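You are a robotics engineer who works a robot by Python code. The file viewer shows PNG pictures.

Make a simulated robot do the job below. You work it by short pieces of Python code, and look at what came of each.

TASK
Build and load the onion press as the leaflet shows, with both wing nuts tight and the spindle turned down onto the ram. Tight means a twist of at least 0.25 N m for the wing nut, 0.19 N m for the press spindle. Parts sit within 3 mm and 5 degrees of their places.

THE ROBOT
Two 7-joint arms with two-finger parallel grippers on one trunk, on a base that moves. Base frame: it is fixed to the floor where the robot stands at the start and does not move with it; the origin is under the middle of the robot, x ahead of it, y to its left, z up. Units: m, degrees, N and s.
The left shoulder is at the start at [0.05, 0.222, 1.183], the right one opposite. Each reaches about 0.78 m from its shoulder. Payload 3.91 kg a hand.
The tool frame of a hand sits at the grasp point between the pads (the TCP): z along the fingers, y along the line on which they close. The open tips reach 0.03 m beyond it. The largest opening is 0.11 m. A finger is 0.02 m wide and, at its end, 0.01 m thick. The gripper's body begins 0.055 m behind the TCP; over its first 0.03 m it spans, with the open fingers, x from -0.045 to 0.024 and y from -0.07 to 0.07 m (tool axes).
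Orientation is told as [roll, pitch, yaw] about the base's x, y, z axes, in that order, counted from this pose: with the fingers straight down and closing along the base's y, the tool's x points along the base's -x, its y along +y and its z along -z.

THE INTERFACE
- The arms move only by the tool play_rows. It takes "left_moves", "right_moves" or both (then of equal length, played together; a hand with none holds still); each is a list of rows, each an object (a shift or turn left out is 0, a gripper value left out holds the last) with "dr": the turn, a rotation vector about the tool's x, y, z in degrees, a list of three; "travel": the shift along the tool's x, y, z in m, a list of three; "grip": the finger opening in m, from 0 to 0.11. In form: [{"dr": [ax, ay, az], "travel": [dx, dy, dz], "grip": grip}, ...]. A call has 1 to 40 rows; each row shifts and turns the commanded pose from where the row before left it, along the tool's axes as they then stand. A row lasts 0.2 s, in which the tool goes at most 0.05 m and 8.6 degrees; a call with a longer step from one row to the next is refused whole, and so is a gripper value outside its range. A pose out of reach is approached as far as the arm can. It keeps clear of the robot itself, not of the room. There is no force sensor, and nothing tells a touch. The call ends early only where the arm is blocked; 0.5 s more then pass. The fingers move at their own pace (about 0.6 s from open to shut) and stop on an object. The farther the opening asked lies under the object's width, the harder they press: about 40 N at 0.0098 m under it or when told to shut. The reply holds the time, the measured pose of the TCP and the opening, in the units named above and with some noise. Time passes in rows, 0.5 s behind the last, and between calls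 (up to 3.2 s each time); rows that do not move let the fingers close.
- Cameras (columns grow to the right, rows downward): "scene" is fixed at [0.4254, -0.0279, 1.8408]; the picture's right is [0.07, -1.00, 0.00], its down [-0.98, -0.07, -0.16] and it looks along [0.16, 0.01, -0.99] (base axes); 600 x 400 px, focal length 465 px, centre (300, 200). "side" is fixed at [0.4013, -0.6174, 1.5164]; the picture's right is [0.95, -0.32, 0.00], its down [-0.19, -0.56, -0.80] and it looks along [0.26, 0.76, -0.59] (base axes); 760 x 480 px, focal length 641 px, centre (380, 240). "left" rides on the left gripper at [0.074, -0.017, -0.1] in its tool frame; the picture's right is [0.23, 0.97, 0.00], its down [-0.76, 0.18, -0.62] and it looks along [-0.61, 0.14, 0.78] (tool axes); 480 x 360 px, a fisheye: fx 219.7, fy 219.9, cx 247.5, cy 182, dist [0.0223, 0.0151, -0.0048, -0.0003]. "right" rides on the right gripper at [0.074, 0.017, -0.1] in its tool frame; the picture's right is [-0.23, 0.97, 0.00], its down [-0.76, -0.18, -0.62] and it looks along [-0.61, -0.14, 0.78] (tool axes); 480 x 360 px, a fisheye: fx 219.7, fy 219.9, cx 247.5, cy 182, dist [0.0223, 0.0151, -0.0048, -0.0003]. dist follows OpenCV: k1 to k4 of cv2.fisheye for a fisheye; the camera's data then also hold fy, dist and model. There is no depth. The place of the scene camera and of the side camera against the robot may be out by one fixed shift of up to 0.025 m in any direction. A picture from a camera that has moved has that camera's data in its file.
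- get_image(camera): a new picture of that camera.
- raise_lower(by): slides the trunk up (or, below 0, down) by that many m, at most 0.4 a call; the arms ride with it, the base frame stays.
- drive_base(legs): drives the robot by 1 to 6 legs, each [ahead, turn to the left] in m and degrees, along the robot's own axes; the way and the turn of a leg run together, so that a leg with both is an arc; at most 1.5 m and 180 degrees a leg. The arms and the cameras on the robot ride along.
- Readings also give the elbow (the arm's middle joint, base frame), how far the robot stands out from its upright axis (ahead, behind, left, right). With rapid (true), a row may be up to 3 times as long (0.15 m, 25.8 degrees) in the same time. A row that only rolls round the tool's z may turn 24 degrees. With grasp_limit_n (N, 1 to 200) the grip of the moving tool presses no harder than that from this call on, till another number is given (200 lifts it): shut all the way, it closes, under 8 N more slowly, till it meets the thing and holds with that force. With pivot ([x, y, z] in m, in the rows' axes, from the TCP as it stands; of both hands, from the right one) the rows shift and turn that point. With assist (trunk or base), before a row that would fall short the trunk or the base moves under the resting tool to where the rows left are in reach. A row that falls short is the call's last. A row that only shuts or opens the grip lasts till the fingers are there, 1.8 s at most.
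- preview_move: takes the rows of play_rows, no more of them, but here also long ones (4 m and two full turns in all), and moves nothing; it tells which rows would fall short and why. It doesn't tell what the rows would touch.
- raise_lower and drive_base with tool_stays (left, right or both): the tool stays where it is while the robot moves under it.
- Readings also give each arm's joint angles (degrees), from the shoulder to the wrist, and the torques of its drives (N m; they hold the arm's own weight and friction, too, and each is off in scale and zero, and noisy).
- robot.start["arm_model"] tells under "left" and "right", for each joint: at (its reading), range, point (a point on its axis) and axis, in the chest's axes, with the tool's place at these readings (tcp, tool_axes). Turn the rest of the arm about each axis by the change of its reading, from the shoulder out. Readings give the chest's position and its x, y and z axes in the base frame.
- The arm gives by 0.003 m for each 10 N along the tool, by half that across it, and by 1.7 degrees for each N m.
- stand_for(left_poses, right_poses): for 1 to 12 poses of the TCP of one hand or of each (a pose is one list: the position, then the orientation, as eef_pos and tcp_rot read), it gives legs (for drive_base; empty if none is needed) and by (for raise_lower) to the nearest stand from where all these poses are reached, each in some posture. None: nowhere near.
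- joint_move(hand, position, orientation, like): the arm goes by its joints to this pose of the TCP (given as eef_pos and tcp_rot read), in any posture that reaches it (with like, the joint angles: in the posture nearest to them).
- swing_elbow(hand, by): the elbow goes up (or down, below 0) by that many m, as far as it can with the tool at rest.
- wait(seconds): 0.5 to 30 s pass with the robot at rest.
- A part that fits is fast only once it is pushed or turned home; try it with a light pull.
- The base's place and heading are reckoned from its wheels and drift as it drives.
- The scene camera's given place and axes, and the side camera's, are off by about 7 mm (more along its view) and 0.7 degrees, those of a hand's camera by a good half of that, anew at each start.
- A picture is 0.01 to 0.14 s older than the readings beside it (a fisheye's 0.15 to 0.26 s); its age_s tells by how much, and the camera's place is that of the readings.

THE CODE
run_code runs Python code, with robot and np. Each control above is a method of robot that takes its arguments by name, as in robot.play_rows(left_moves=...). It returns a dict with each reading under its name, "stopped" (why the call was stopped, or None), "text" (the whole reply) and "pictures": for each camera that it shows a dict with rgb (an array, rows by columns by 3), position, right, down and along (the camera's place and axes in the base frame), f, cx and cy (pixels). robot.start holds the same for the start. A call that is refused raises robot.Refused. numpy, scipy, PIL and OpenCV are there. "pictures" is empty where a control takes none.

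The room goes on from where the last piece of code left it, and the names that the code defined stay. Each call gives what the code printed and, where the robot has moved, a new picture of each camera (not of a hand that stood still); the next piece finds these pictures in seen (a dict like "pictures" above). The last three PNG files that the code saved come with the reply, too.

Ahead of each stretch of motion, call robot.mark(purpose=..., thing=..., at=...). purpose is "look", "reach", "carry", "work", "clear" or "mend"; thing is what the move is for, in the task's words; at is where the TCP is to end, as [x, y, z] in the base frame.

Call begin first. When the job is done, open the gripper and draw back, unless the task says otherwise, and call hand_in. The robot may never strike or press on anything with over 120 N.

Request:
begin()

```text
The code runs in /workdir/runs/start0.
time_s: 0.0
left_eef_pos: [0.378, 0.1439, 1.1506]
left_tcp_rot: [0.1, -0.1, 0.0]
left_opening: 0.1098
left_joint angles: [106.2, 40.4, -78.4, 109.2, -70.4, 106.2, -107.0]
left_joint torques: [7.09, -0.71, 6.23, -3.03, 0.05, -0.04, 0.05]
left_elbow: [0.2812, 0.4032, 1.2542]
right_eef_pos: [0.3031, -0.1564, 1.1315]
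right_tcp_rot: [0.0, -0.1, 0.0]
right_opening: 0.1099
right_joint angles: [95.0, 45.1, -63.7, 127.1, -68.0, 111.1, -93.1]
right_joint torques: [10.22, -0.33, 4.65, -1.65, 0.16, -0.03, -0.01]
right_elbow: [0.2722, -0.4203, 1.2123]
trunk travel left (down, up): [-0.425, 0.057]
robot x, y, heading: [0.0005, -0.0003, -0.0]
stands out: [0.422, 0.293, 0.464, 0.489]
chest position: [0.0001, -0.0007, 1.1834]
chest axes: [[1.0, 0.0, 0.0], [0.0, 1.0, 0.0], [0.0, 0.0, 1.0]]
at 0 s; pictures: scene, right, left, side
```

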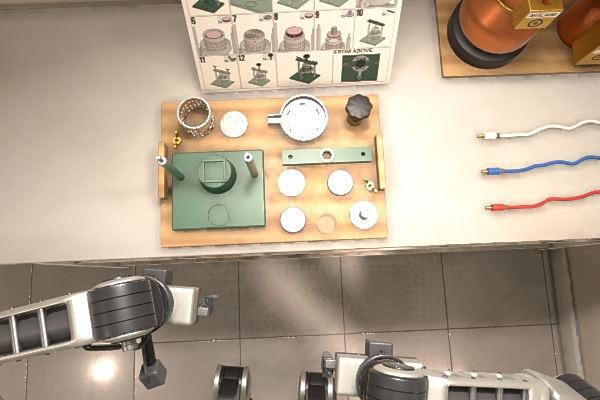

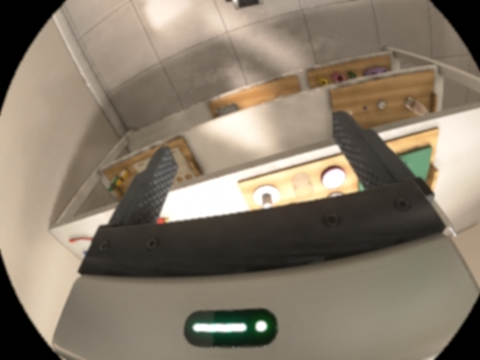

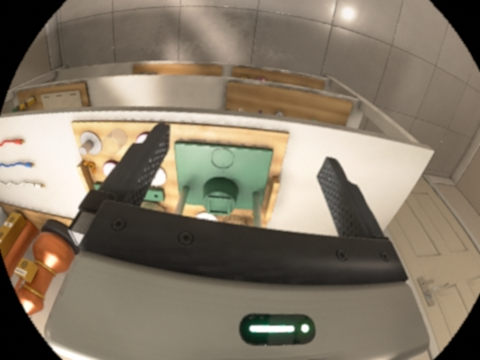

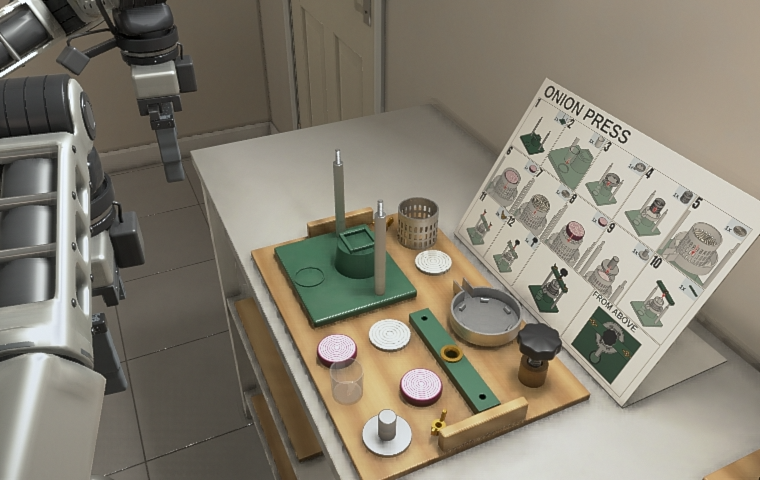

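```python
from PIL import Image
import cv2, json
print(robot.start.keys())
P=robot.start['pictures']
for k,v in P.items():
    print(k,{a:b for a,b in v.items() if a!='rgb'}, v['rgb'].shape)
print(robot.start['arm_model'])
def crop(img,x0,y0,x1,y1,s,name):
    Image.fromarray(img[y0:y1,x0:x1]).resize(((x1-x0)*s,(y1-y0)*s),Image.LANCZOS).save(name)
crop(P['side']['rgb'],450,70,760,410,4,'a.png')
crop(P['side']['rgb'],240,140,600,480,4,'b.png')
crop(P['scene']['rgb'],140,0,420,260,5,'c.png')
```

```text
dict_keys(['stopped', 'text', 'time_s', 'left_eef_pos', 'left_tcp_rot', 'left_opening', 'left_joint angles', 'left_joint torques', 'left_elbow', 'right_eef_pos', 'right_tcp_rot', 'right_opening', 'right_joint angles', 'right_joint torques', 'right_elbow', 'trunk travel left (down, up)', 'robot x, y, heading', 'stands out', 'chest position', 'chest axes', 'pictures', 'arm_model'])
scene {'position': array([ 0.4254, -0.0279,  1.8408]), 'right': array([ 0.0741, -0.9973,  0.    ]), 'down': array([-0.9837, -0.073 , -0.1642]), 'along': array([ 0.1637,  0.0122, -0.9864]), 'f': 465.0, 'cx': 300.0, 'cy': 200.0, 'age_s': 0.11} (400, 600, 3)
right {'position': array([ 0.231 , -0.1387,  1.2334]), 'right': array([2.264e-01, 9.740e-01, 9.000e-04]), 'down': array([ 0.7616, -0.1776,  0.6232]), 'along': array([ 0.6072, -0.1405, -0.7821]), 'f': 219.7, 'cx': 247.5, 'cy': 182.0, 'fy': 219.9, 'dist': array([ 0.0223,  0.0151, -0.0048, -0.0003]), 'model': 'fisheye', 'age_s': 0.166} (360, 480, 3)
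left {'position': array([0.3053, 0.1262, 1.2497]), 'right': array([-0.2282,  0.9736, -0.0015]), 'down': array([0.7611, 0.1794, 0.6234]), 'along': array([ 0.6072,  0.1411, -0.7819]), 'f': 219.7, 'cx': 247.5, 'cy': 182.0, 'fy': 219.9, 'dist': array([ 0.0223,  0.0151, -0.0048, -0.0003]), 'model': 'fisheye', 'age_s': 0.169} (360, 480, 3)
side {'position': array([ 0.4013, -0.6174,  1.5164]), 'right': array([ 0.9484, -0.3169,  0.    ]), 'down': array([-0.1882, -0.5631, -0.8047]), 'along': array([ 0.2551,  0.7632, -0.5937]), 'f': 641.1, 'cx': 380.0, 'cy': 240.0, 'age_s': 0.11} (480, 760, 3)
{'left': {'at': [106.17, 40.38, -78.38, 109.2, -70.38, 106.21, -107.02], 'range': [[-66.0, 170.0], [-23.0, 147.0], [-147.0, 147.0], [2.0, 144.0], [-164.0, 164.0], [-115.0, 115.0], [-172.0, 172.0]], 'point': [[0.05, 0.1578, 0.0], [0.05, 0.2222, 0.0], [0.1153, 0.2801, 0.0189], [0.2788, 0.4001, 0.0706], [0.3222, 0.3229, 0.1028], [0.3775, 0.1432, 0.1576], [0.3775, 0.1431, 0.1026]], 'axis': [[0.0, -1.0, 0.0], [-0.2786, 0.0, 0.9604], [-0.7316, -0.6479, -0.2122], [0.3982, -0.1535, -0.9044], [-0.282, 0.9177, -0.2799], [0.9559, 0.2937, -0.0002], [0.0, 0.0007, 1.0]], 'slides': [False, False, False, False, False, False, False], 'tcp': [0.3775, 0.143, -0.0324], 'tool_axes': [[-1.0, -0.001, 0.0], [-0.001, 1.0, -0.0007], [0.0, -0.0007, -1.0]]}, 'right': {'at': [95.01, 45.13, -63.67, 127.09, -68.02, 111.07, -93.06], 'range': [[-66.0, 170.0], [-23.0, 147.0], [-147.0, 147.0], [2.0, 144.0], [-164.0, 164.0], [-115.0, 115.0], [-172.0, 172.0]], 'point': [[0.05, -0.1578, 0.0], [0.05, -0.2222, 0.0], [0.1127, -0.2855, 0.0055], [0.271, -0.4205, 0.0283], [0.294, -0.3383, 0.0684], [0.3038, -0.1559, 0.1388], [0.3038, -0.1558, 0.0838]], 'axis': [[0.0, -1.0, 0.0], [0.0874, 0.0, -0.9962], [0.7028, -0.7087, 0.0617], [-0.3915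, -0.3129, 0.8653], [0.05, 0.9318, 0.3596], [-0.9986, 0.0536, 0.0], [0.0, 0.0001, -1.0]], 'slides': [False, False, False, False, False, False, False], 'tcp': [0.3038, -0.1558, -0.0512], 'tool_axes': [[-1.0, 0.0002, 0.0], [0.0002, 1.0, 0.0001], [0.0, 0.0001, -1.0]]}}
at 0 s; pictures: a.png, b.png, c.png
```

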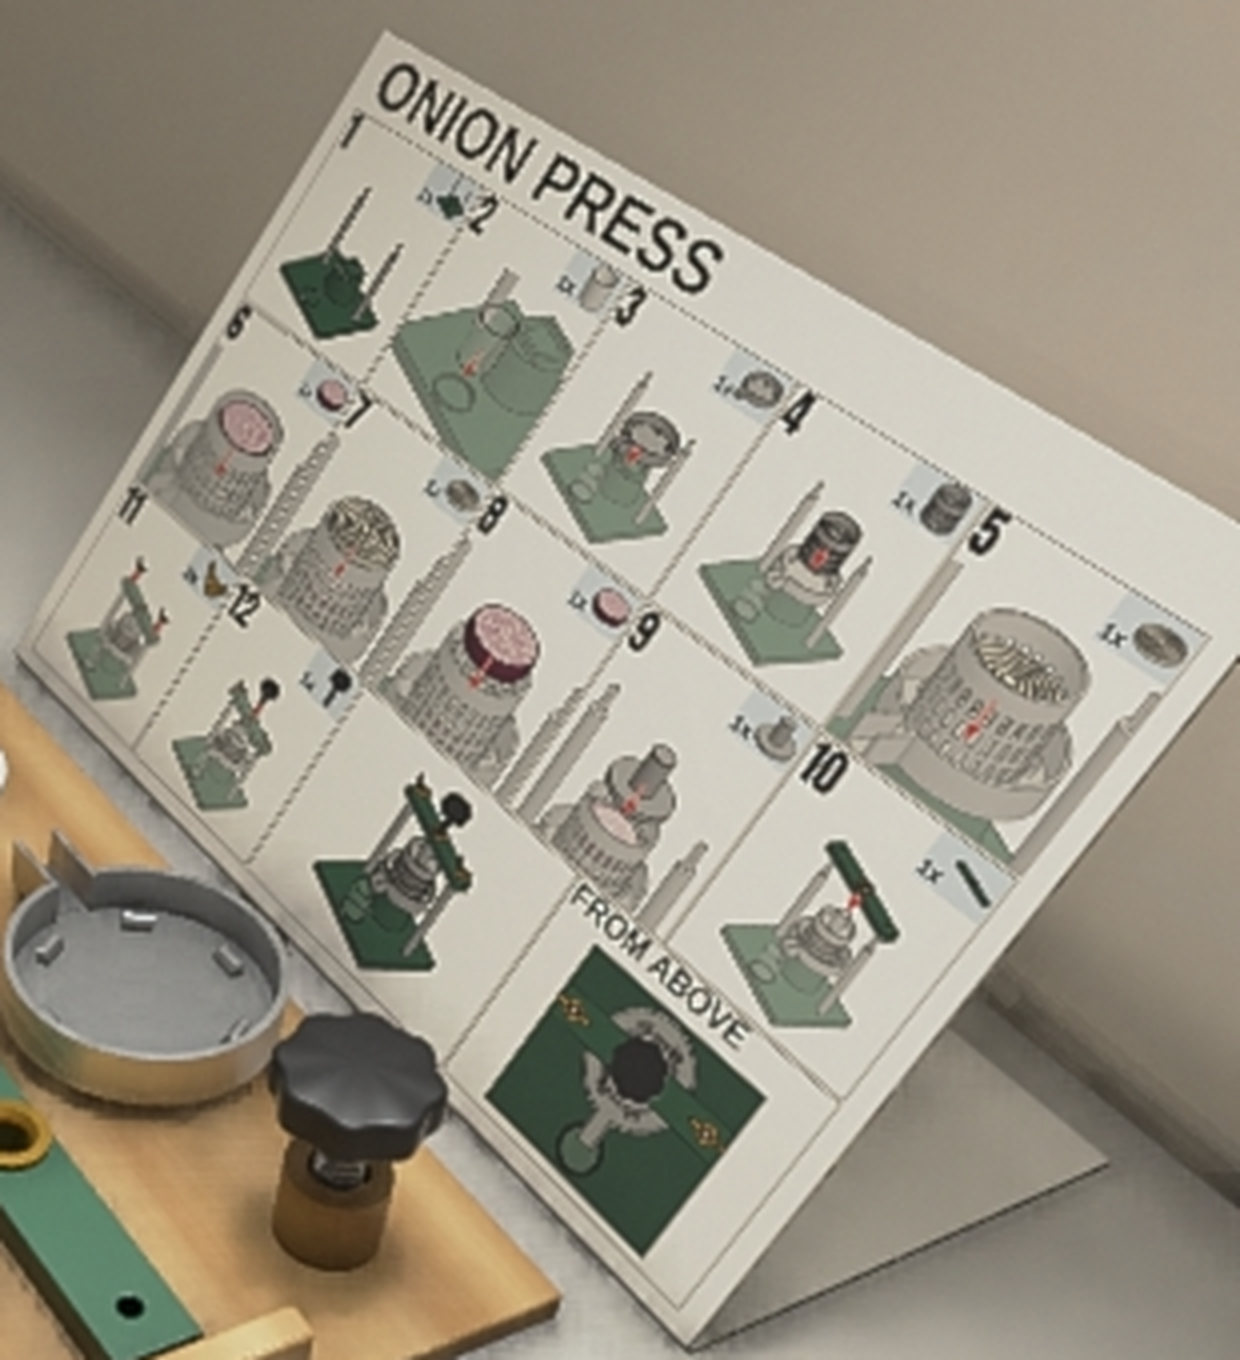

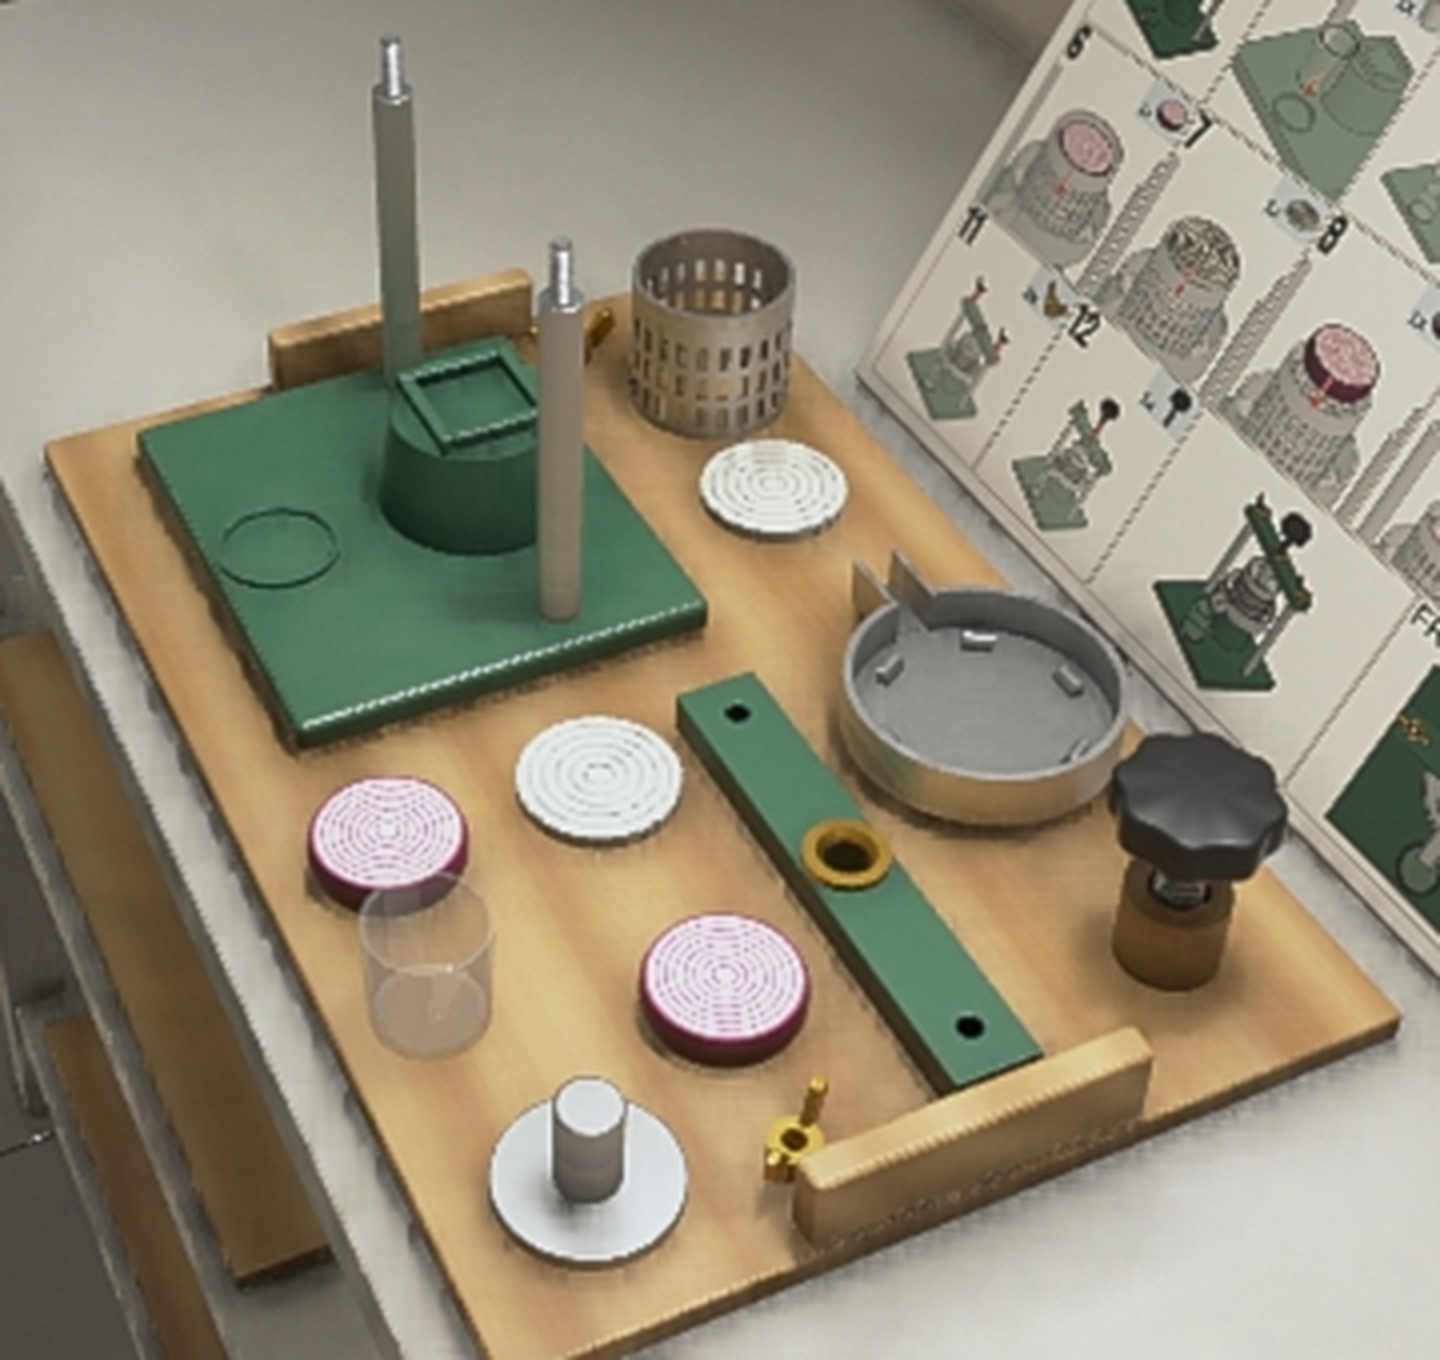

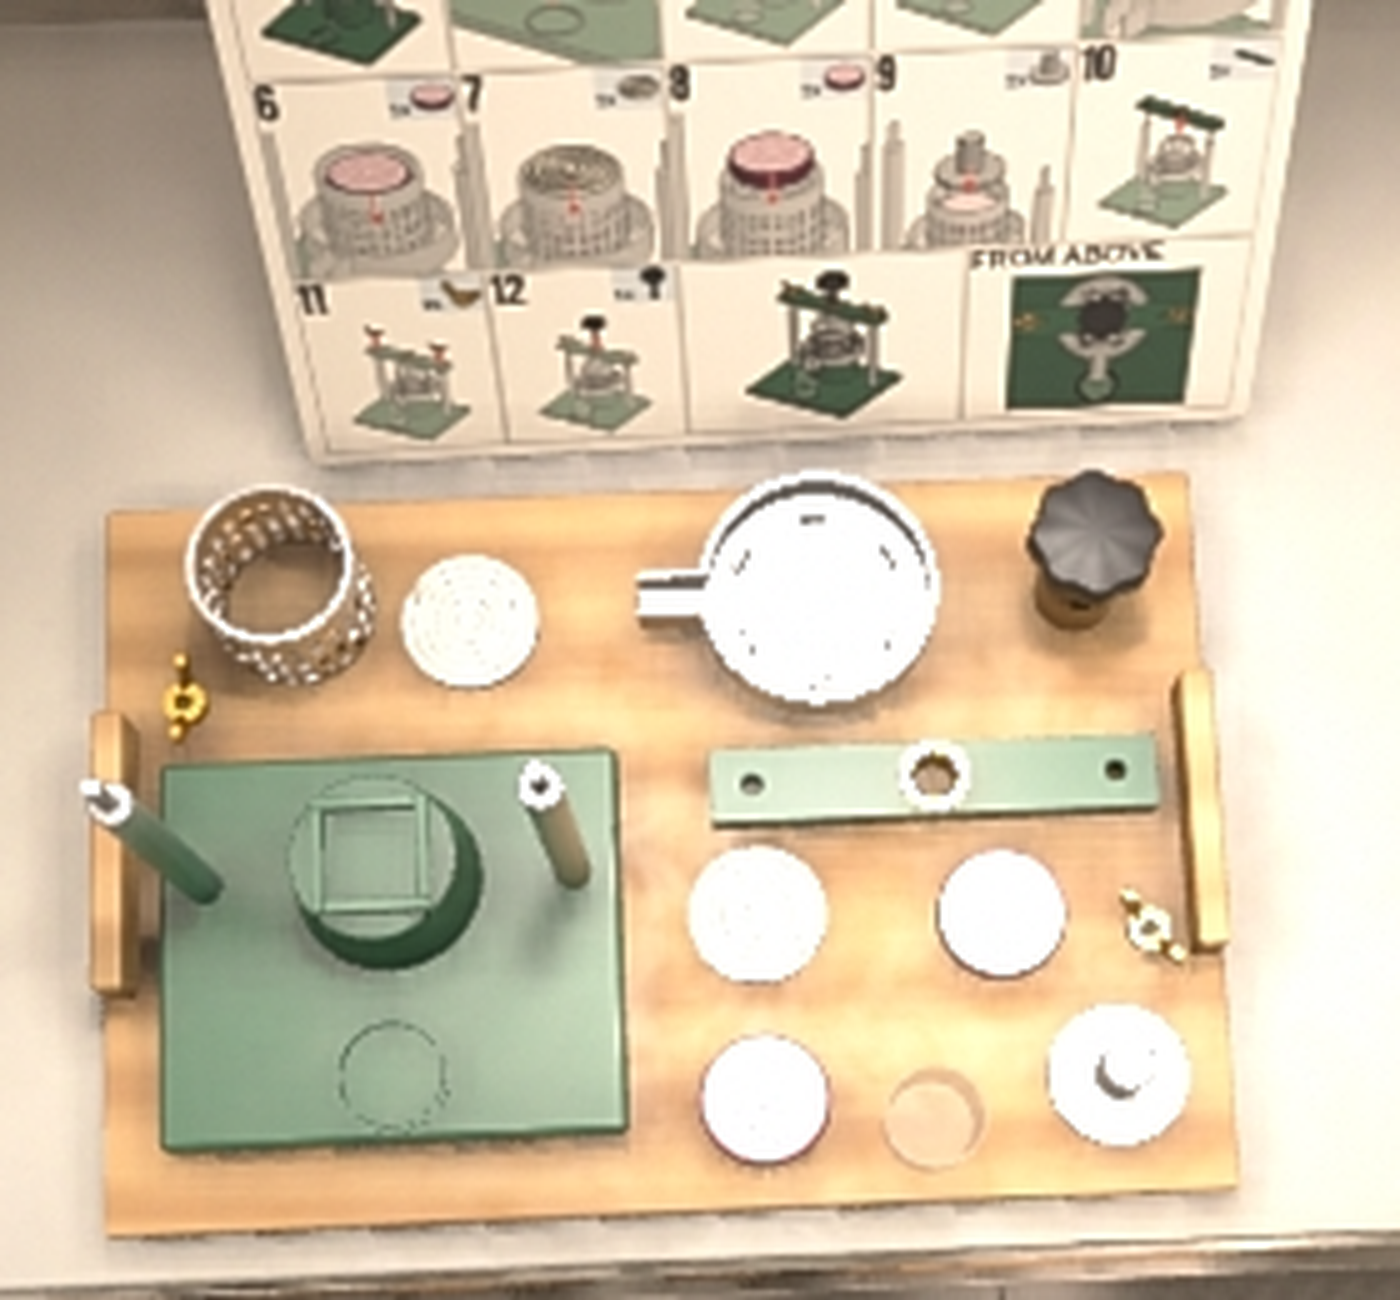

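```python
def avg(cam,n=8):
    ims=[]
    for i in range(n):
        r=robot.get_image(camera=cam)
        p=r['pictures'][cam]
        ims.append(p['rgb'].astype(np.float32))
    q=dict(p); q['rgb']=np.clip(np.mean(ims,0)+0.5,0,255).astype(np.uint8); q['sd']=float(np.std(ims,0).mean())
    return q
S0=avg('side',12); C0=avg('scene',12); L0=avg('left',8); R0=avg('right',8)
print(S0['sd'],C0['sd'],L0['sd'])
r=robot.get_image(camera='side'); print(r['text'])
src=np.float32([[547,77.5],[790,213],[623,407.5],[454,235]])
# corner estimate from geometry
import numpy as np
def inter(a,b,c,d):
    a,b,c,d=[np.array([*x,1.]) for x in (a,b,c,d)]
    p=np.cross(np.cross(a,b),np.cross(c,d)); return p[:2]/p[2]
c2=inter((546.7,77.5),(760,201),(623,407.5),(760,235))
print(c2)
src[1]=c2
W,H=1800,1400
M=cv2.getPerspectiveTransform(src,np.float32([[0,0],[W,0],[W,H],[0,H]]))
im=cv2.warpPerspective(S0['rgb'],M,(W,H),flags=cv2.INTER_CUBIC)
Image.fromarray(im).save('a.png')
```

```text
0.7160634994506836 0.7513864636421204 4.82270622253418
taken
[778.49715203 211.70979032]
at 0 s; pictures: a.png
```

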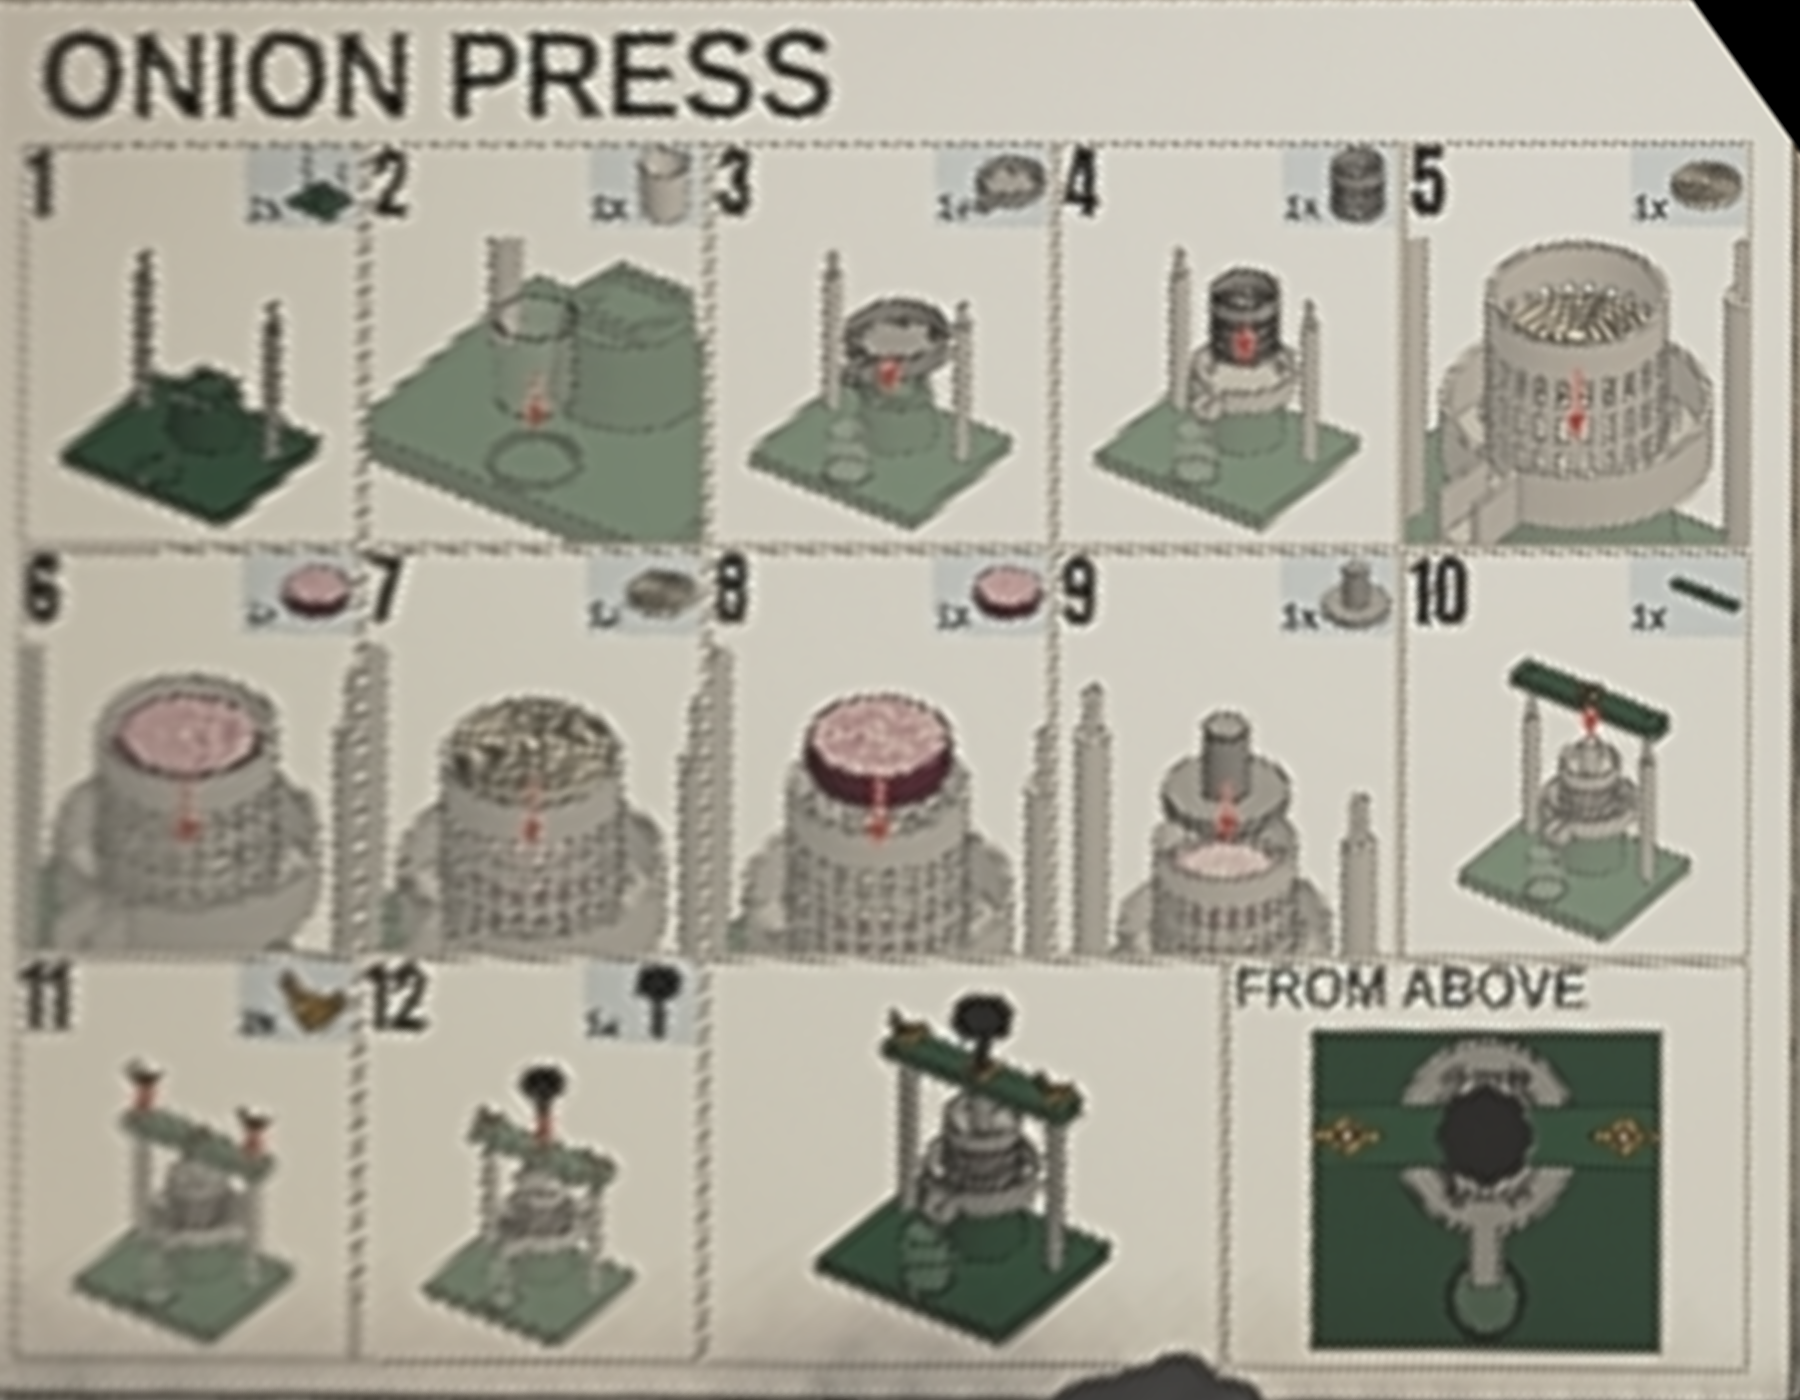

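```python
from PIL import ImageDraw
def zoom(img,x0,y0,x1,y1,s,name,grid=10,pts=None,gamma=1.0,lines=None):
    if isinstance(img,dict): img=img['rgb']
    a=img[y0:y1,x0:x1]
    if gamma!=1: a=(255*(a/255.)**gamma).astype(np.uint8)
    im=Image.fromarray(a).resize(((x1-x0)*s,(y1-y0)*s),Image.BICUBIC)
    d=ImageDraw.Draw(im)
    T=lambda u,v:((u-x0+0.5)*s,(v-y0+0.5)*s)
    if grid:
        for x in range((x0+grid-1)//grid*grid,x1,grid):
            X=T(x,0)[0]; d.line([X,0,X,8],fill=(255,0,0)); d.text((X+2,8),str(x),fill=(255,0,0))
            for y in range((y0+grid-1)//grid*grid,y1,grid):
                Y=T(0,y)[1]; d.point([X,Y],fill=(0,0,255)); d.point([X+1,Y],fill=(0,0,255));d.point([X,Y+1],fill=(0,0,255));d.point([X+1,Y+1],fill=(0,0,255))
        for y in range((y0+grid-1)//grid*grid,y1,grid):
            Y=T(0,y)[1]; d.line([0,Y,8,Y],fill=(255,0,0)); d.text((10,Y-5),str(y),fill=(255,0,0))
    if pts is not None:
        for u,v in pts:
            X,Y=T(u,v); d.line([X-4,Y,X+4,Y],fill=(255,0,255)); d.line([X,Y-4,X,Y+4],fill=(255,0,255))
    if lines is not None:
        for l in lines:
            d.line([T(u,v) for u,v in l],fill=(0,255,255),width=1)
    if name: im.save(name)
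    return im
zoom(S0,245,140,445,335,7,'a.png')
zoom(S0,305,270,595,480,5,'b.png')
zoom(C0,150,88,395,252,6,'c.png')
```

```text
at 0 s; pictures: a.png, b.png, c.png
```

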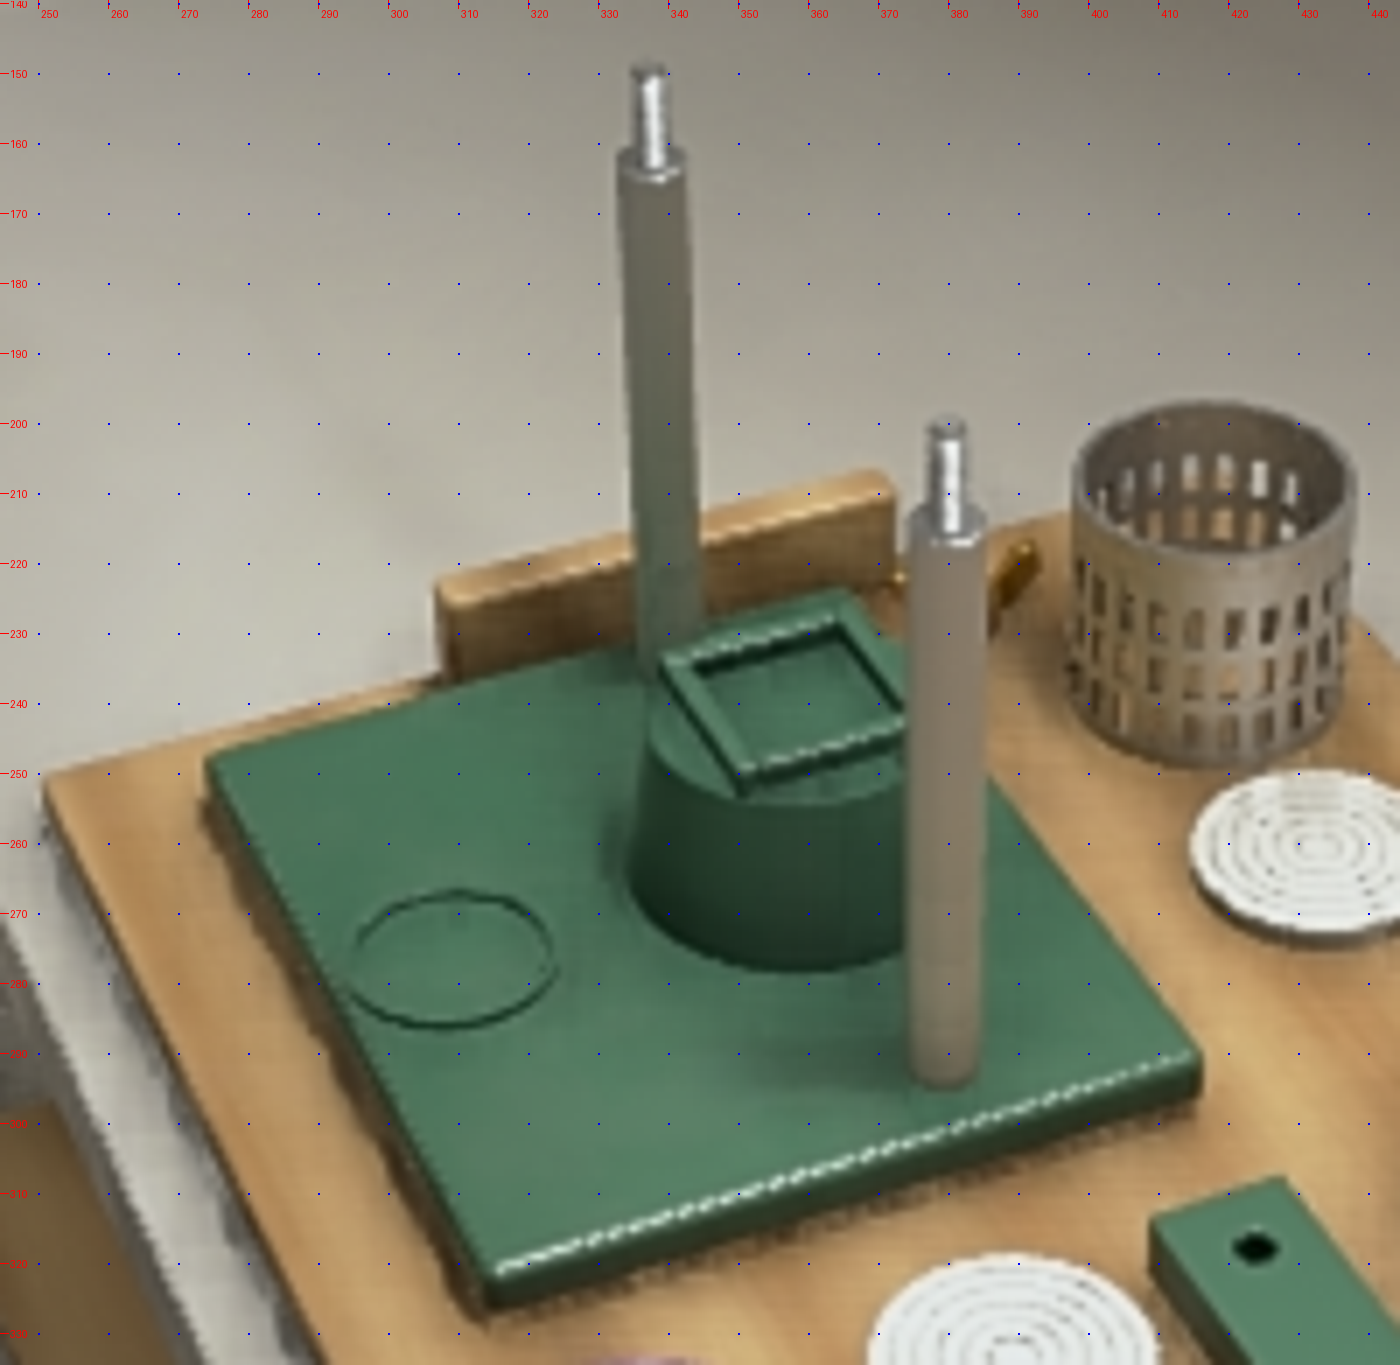

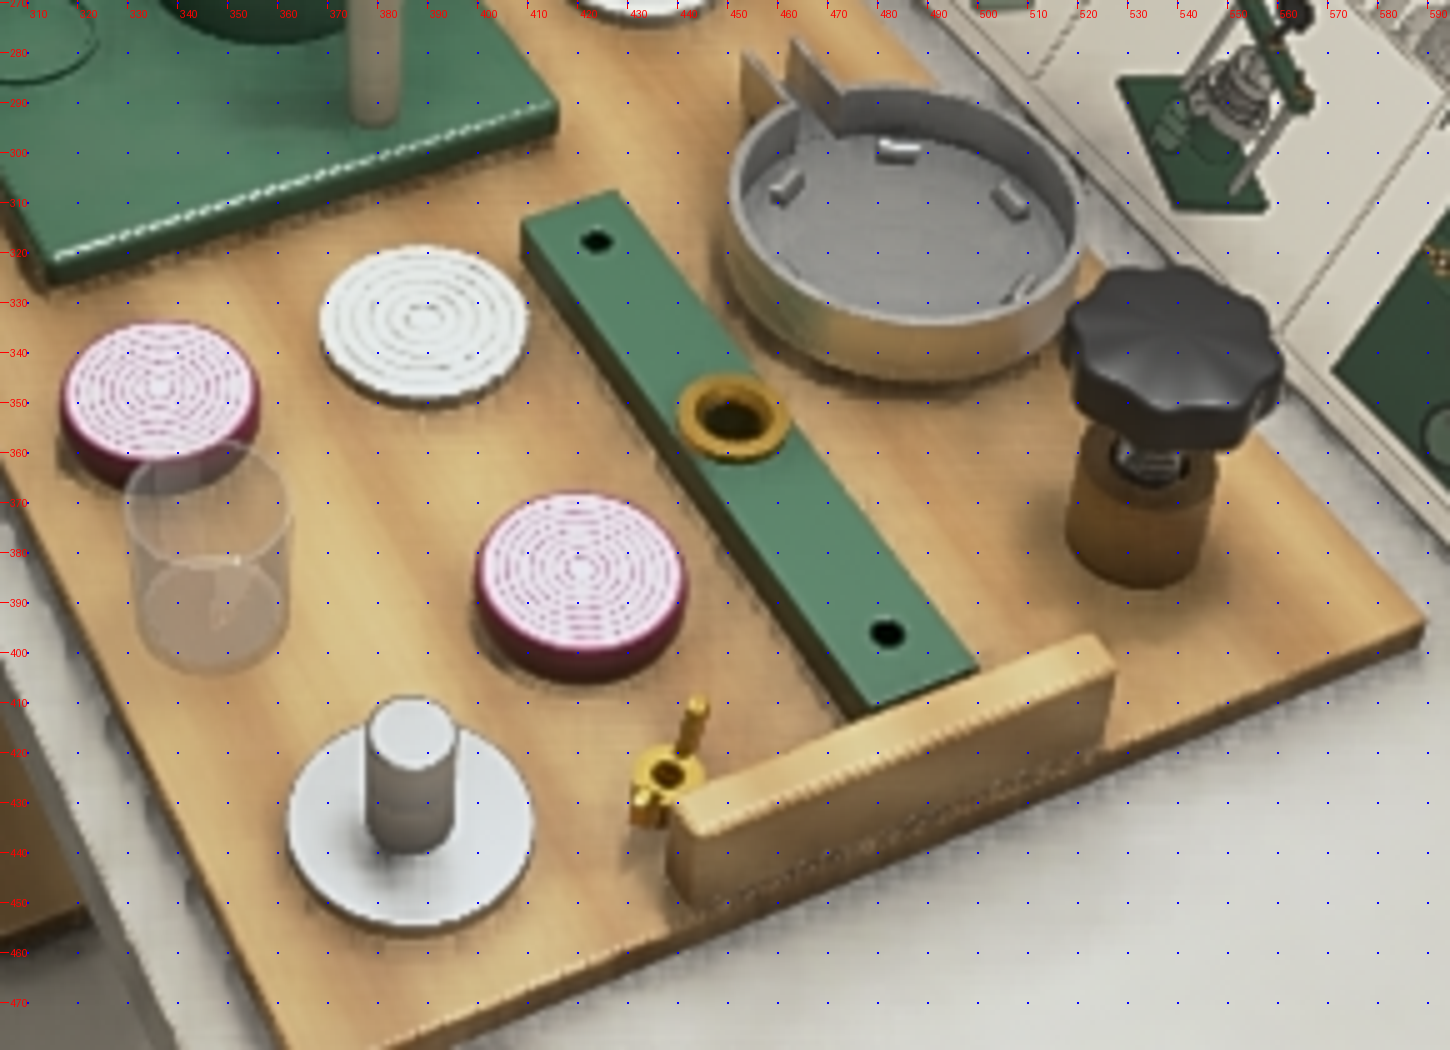

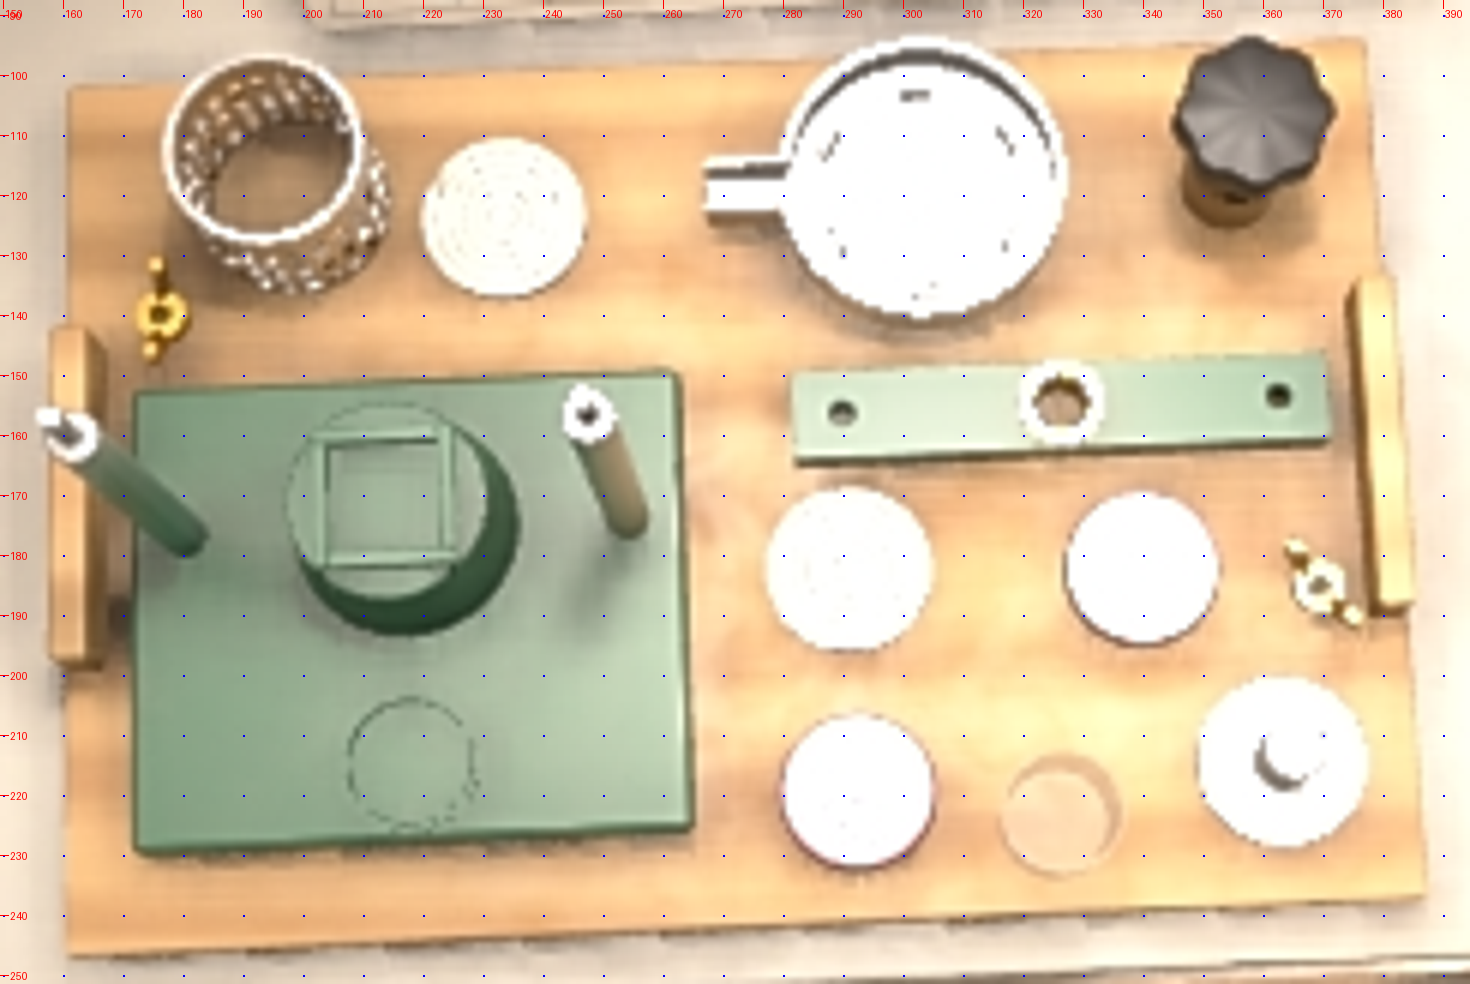

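```python
from scipy.spatial.transform import Rotation as Rot
from scipy.optimize import least_squares
np.set_printoptions(precision=4,suppress=True,linewidth=160)
def camR(c): return np.stack([c['right'],c['down'],c['along']],1)
def proj(c,X):
    X=np.atleast_2d(np.array(X,float)); p=(X-c['position'])@camR(c)
    if c.get('model')=='fisheye':
        r=np.hypot(p[:,0],p[:,1])+1e-12; th=np.arctan2(r,p[:,2]); k=c['dist']
        td=th*(1+k[0]*th**2+k[1]*th**4+k[2]*th**6+k[3]*th**8)
        return np.stack([c['cx']+c['f']*td*p[:,0]/r,c['cy']+c['fy']*td*p[:,1]/r],1)
    return np.stack([c['cx']+c['f']*p[:,0]/p[:,2],c['cy']+c['f']*p[:,1]/p[:,2]],1)
def ray(c,uv):
    u,v=uv
    if c.get('model')=='fisheye':
        x=(u-c['cx'])/c['f']; y=(v-c['cy'])/c['fy']; td=np.hypot(x,y)+1e-12; th=td; k=c['dist']
        for i in range(20): th=td/(1+k[0]*th**2+k[1]*th**4+k[2]*th**6+k[3]*th**8)
        d=np.array([np.sin(th)*x/td,np.sin(th)*y/td,np.cos(th)])
    else: d=np.array([(u-c['cx'])/c['f'],(v-c['cy'])/c['f'],1.])
    d=camR(c)@d; return d/np.linalg.norm(d)
def onz(c,uv,z):
    d=ray(c,uv); return c['position']+d*(z-c['position'][2])/d[2]
def tri(obs):
    A=np.zeros((3,3));b=np.zeros(3)
    for c,uv in obs:
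        d=ray(c,uv); M=np.eye(3)-np.outer(d,d); A+=M; b+=M@c['position']
    X=np.linalg.solve(A,b)
    return X,[ (proj(c,X)[0]-uv).round(1) for c,uv in obs]
pairs={ # scene, side
'studL':((157.3,156.8),(337,149.7)),
'studR':((246.3,153.7),(379.6,200.7)),
'shL':((161,160.2),(337.4,162.7)),
'shR':((247.6,156.6),(379.7,214.5)),
'ring':((217.9,214.4),(308.6,276.4)),
'holeL':((289.8,156.1),(423.8,317.7)),
'holeR':((362.4,153.2),(481.9,396.2)),
'bush':((326.2,154.3),(451.2,352)),
'nutR':((369.2,184.9),(438,424.2)),
'plateA':((233.3,123.5),(433,260.7)),
'plateB':((290.9,182.2),(389.3,333.1)),
'onionA':((292.5,218.7),(336.6,347.2)),
'onionB':((339.8,181.7),(420.7,383.4)),
'knob':((358.3,106.2),(538.7,336.5)),
'basket':((193.1,112.1),(417.9,208.2)),
'pan':((303.2,116.9),(485.5,310)),
'ram':((365,212.5),(386.9,416)),
'trayFL':((160.6,246.3),(250.4,250.7)),
'trayBR':((377,93.9),(589.3,393.8)),
'baseFL':((171.8,229.4),(273.8,247.8)),
'baseFR':((265,225.3),(314.5,322.3)),
'baseBR':((262.6,149.3),(416.3,290.3)),
'glass':((326,223.5),(346.2,370)),
}
for k,(a,b) in pairs.items():
    X,e=tri([(C0,a),(S0,b)]); print(k,X,e)
zoom(L0,60,105,310,235,6,'a.png')
zoom(R0,230,120,450,225,6,'b.png')
zoom(S0,50,20,250,200,6,'c.png',gamma=0.7)
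```

```text
studL [0.6175 0.2403 1.0394] [array([-0. , -0.1]), array([-0.1,  0. ])]
studR [0.6349 0.0835 1.0382] [array([-0., -0.]), array([-0.,  0.])]
shL [0.6172 0.2405 1.0163] [array([ 0. , -0.2]), array([-0.2,  0. ])]
shR [0.6354 0.0838 1.0151] [array([-0. ,  0.1]), array([ 0.2, -0. ])]
ring [0.5418 0.1537 0.8732] [array([-0.1,  0.4]), array([ 0.6, -0.1])]
holeL [0.6801 0.0132 0.8691] [array([-0.1,  0.2]), array([ 0.4, -0.1])]
holeR [ 0.6989 -0.1427  0.8651] [array([-0.1,  0.3]), array([ 0.6, -0.2])]
bush [ 0.6893 -0.0646  0.8717] [array([-0.1,  0.2]), array([ 0.3, -0.1])]
nutR [ 0.6309 -0.1615  0.8598] [array([-0.1,  0.6]), array([ 1. , -0.3])]
plateA [0.7473 0.1429 0.8609] [array([ 0. , -0.1]), array([-0.1,  0. ])]
plateB [0.6246 0.0067 0.8613] [array([-0.1,  0.3]), array([ 0.4, -0.1])]
onionA [ 0.5445 -0.0029  0.8684] [array([-0.1,  0.6]), array([ 1. , -0.2])]
onionB [ 0.6323 -0.0977  0.8649] [array([-0.1,  0.4]), array([ 0.7, -0.2])]
knob [ 0.782  -0.1221  0.9263] [array([ 0. , -0.1]), array([-0.2,  0. ])]
basket [0.7477 0.219  0.9167] [array([ 0. , -0.2]), array([-0.3,  0.1])]
pan [ 0.7671 -0.0094  0.8784] [array([-0. ,  0.1]), array([ 0.1, -0.1])]
ram [ 0.5664 -0.1518  0.8897] [array([-0.1,  0.4]), array([ 0.6, -0.2])]
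trayFL [0.4674 0.2701 0.8575] [array([-0.1,  0.4]), array([ 0.5, -0.1])]
trayBR [ 0.8445 -0.1706  0.8463] [array([-0.1,  0.2]), array([ 0.4, -0.1])]
baseFL [0.5039 0.2468 0.8716] [array([-0.1,  0.2]), array([ 0.3, -0. ])]
baseFR [0.5265 0.0534 0.87  ] [array([-0.1,  0.4]), array([ 0.7, -0.1])]
baseBR [0.6909 0.0728 0.8698] [array([-0. ,  0.1]), array([ 0.1, -0. ])]
glass [ 0.5377 -0.0727  0.8972] [array([ 0. , -0.1]), array([-0.1,  0. ])]
at 0 s; pictures: a.png, b.png, c.png
```

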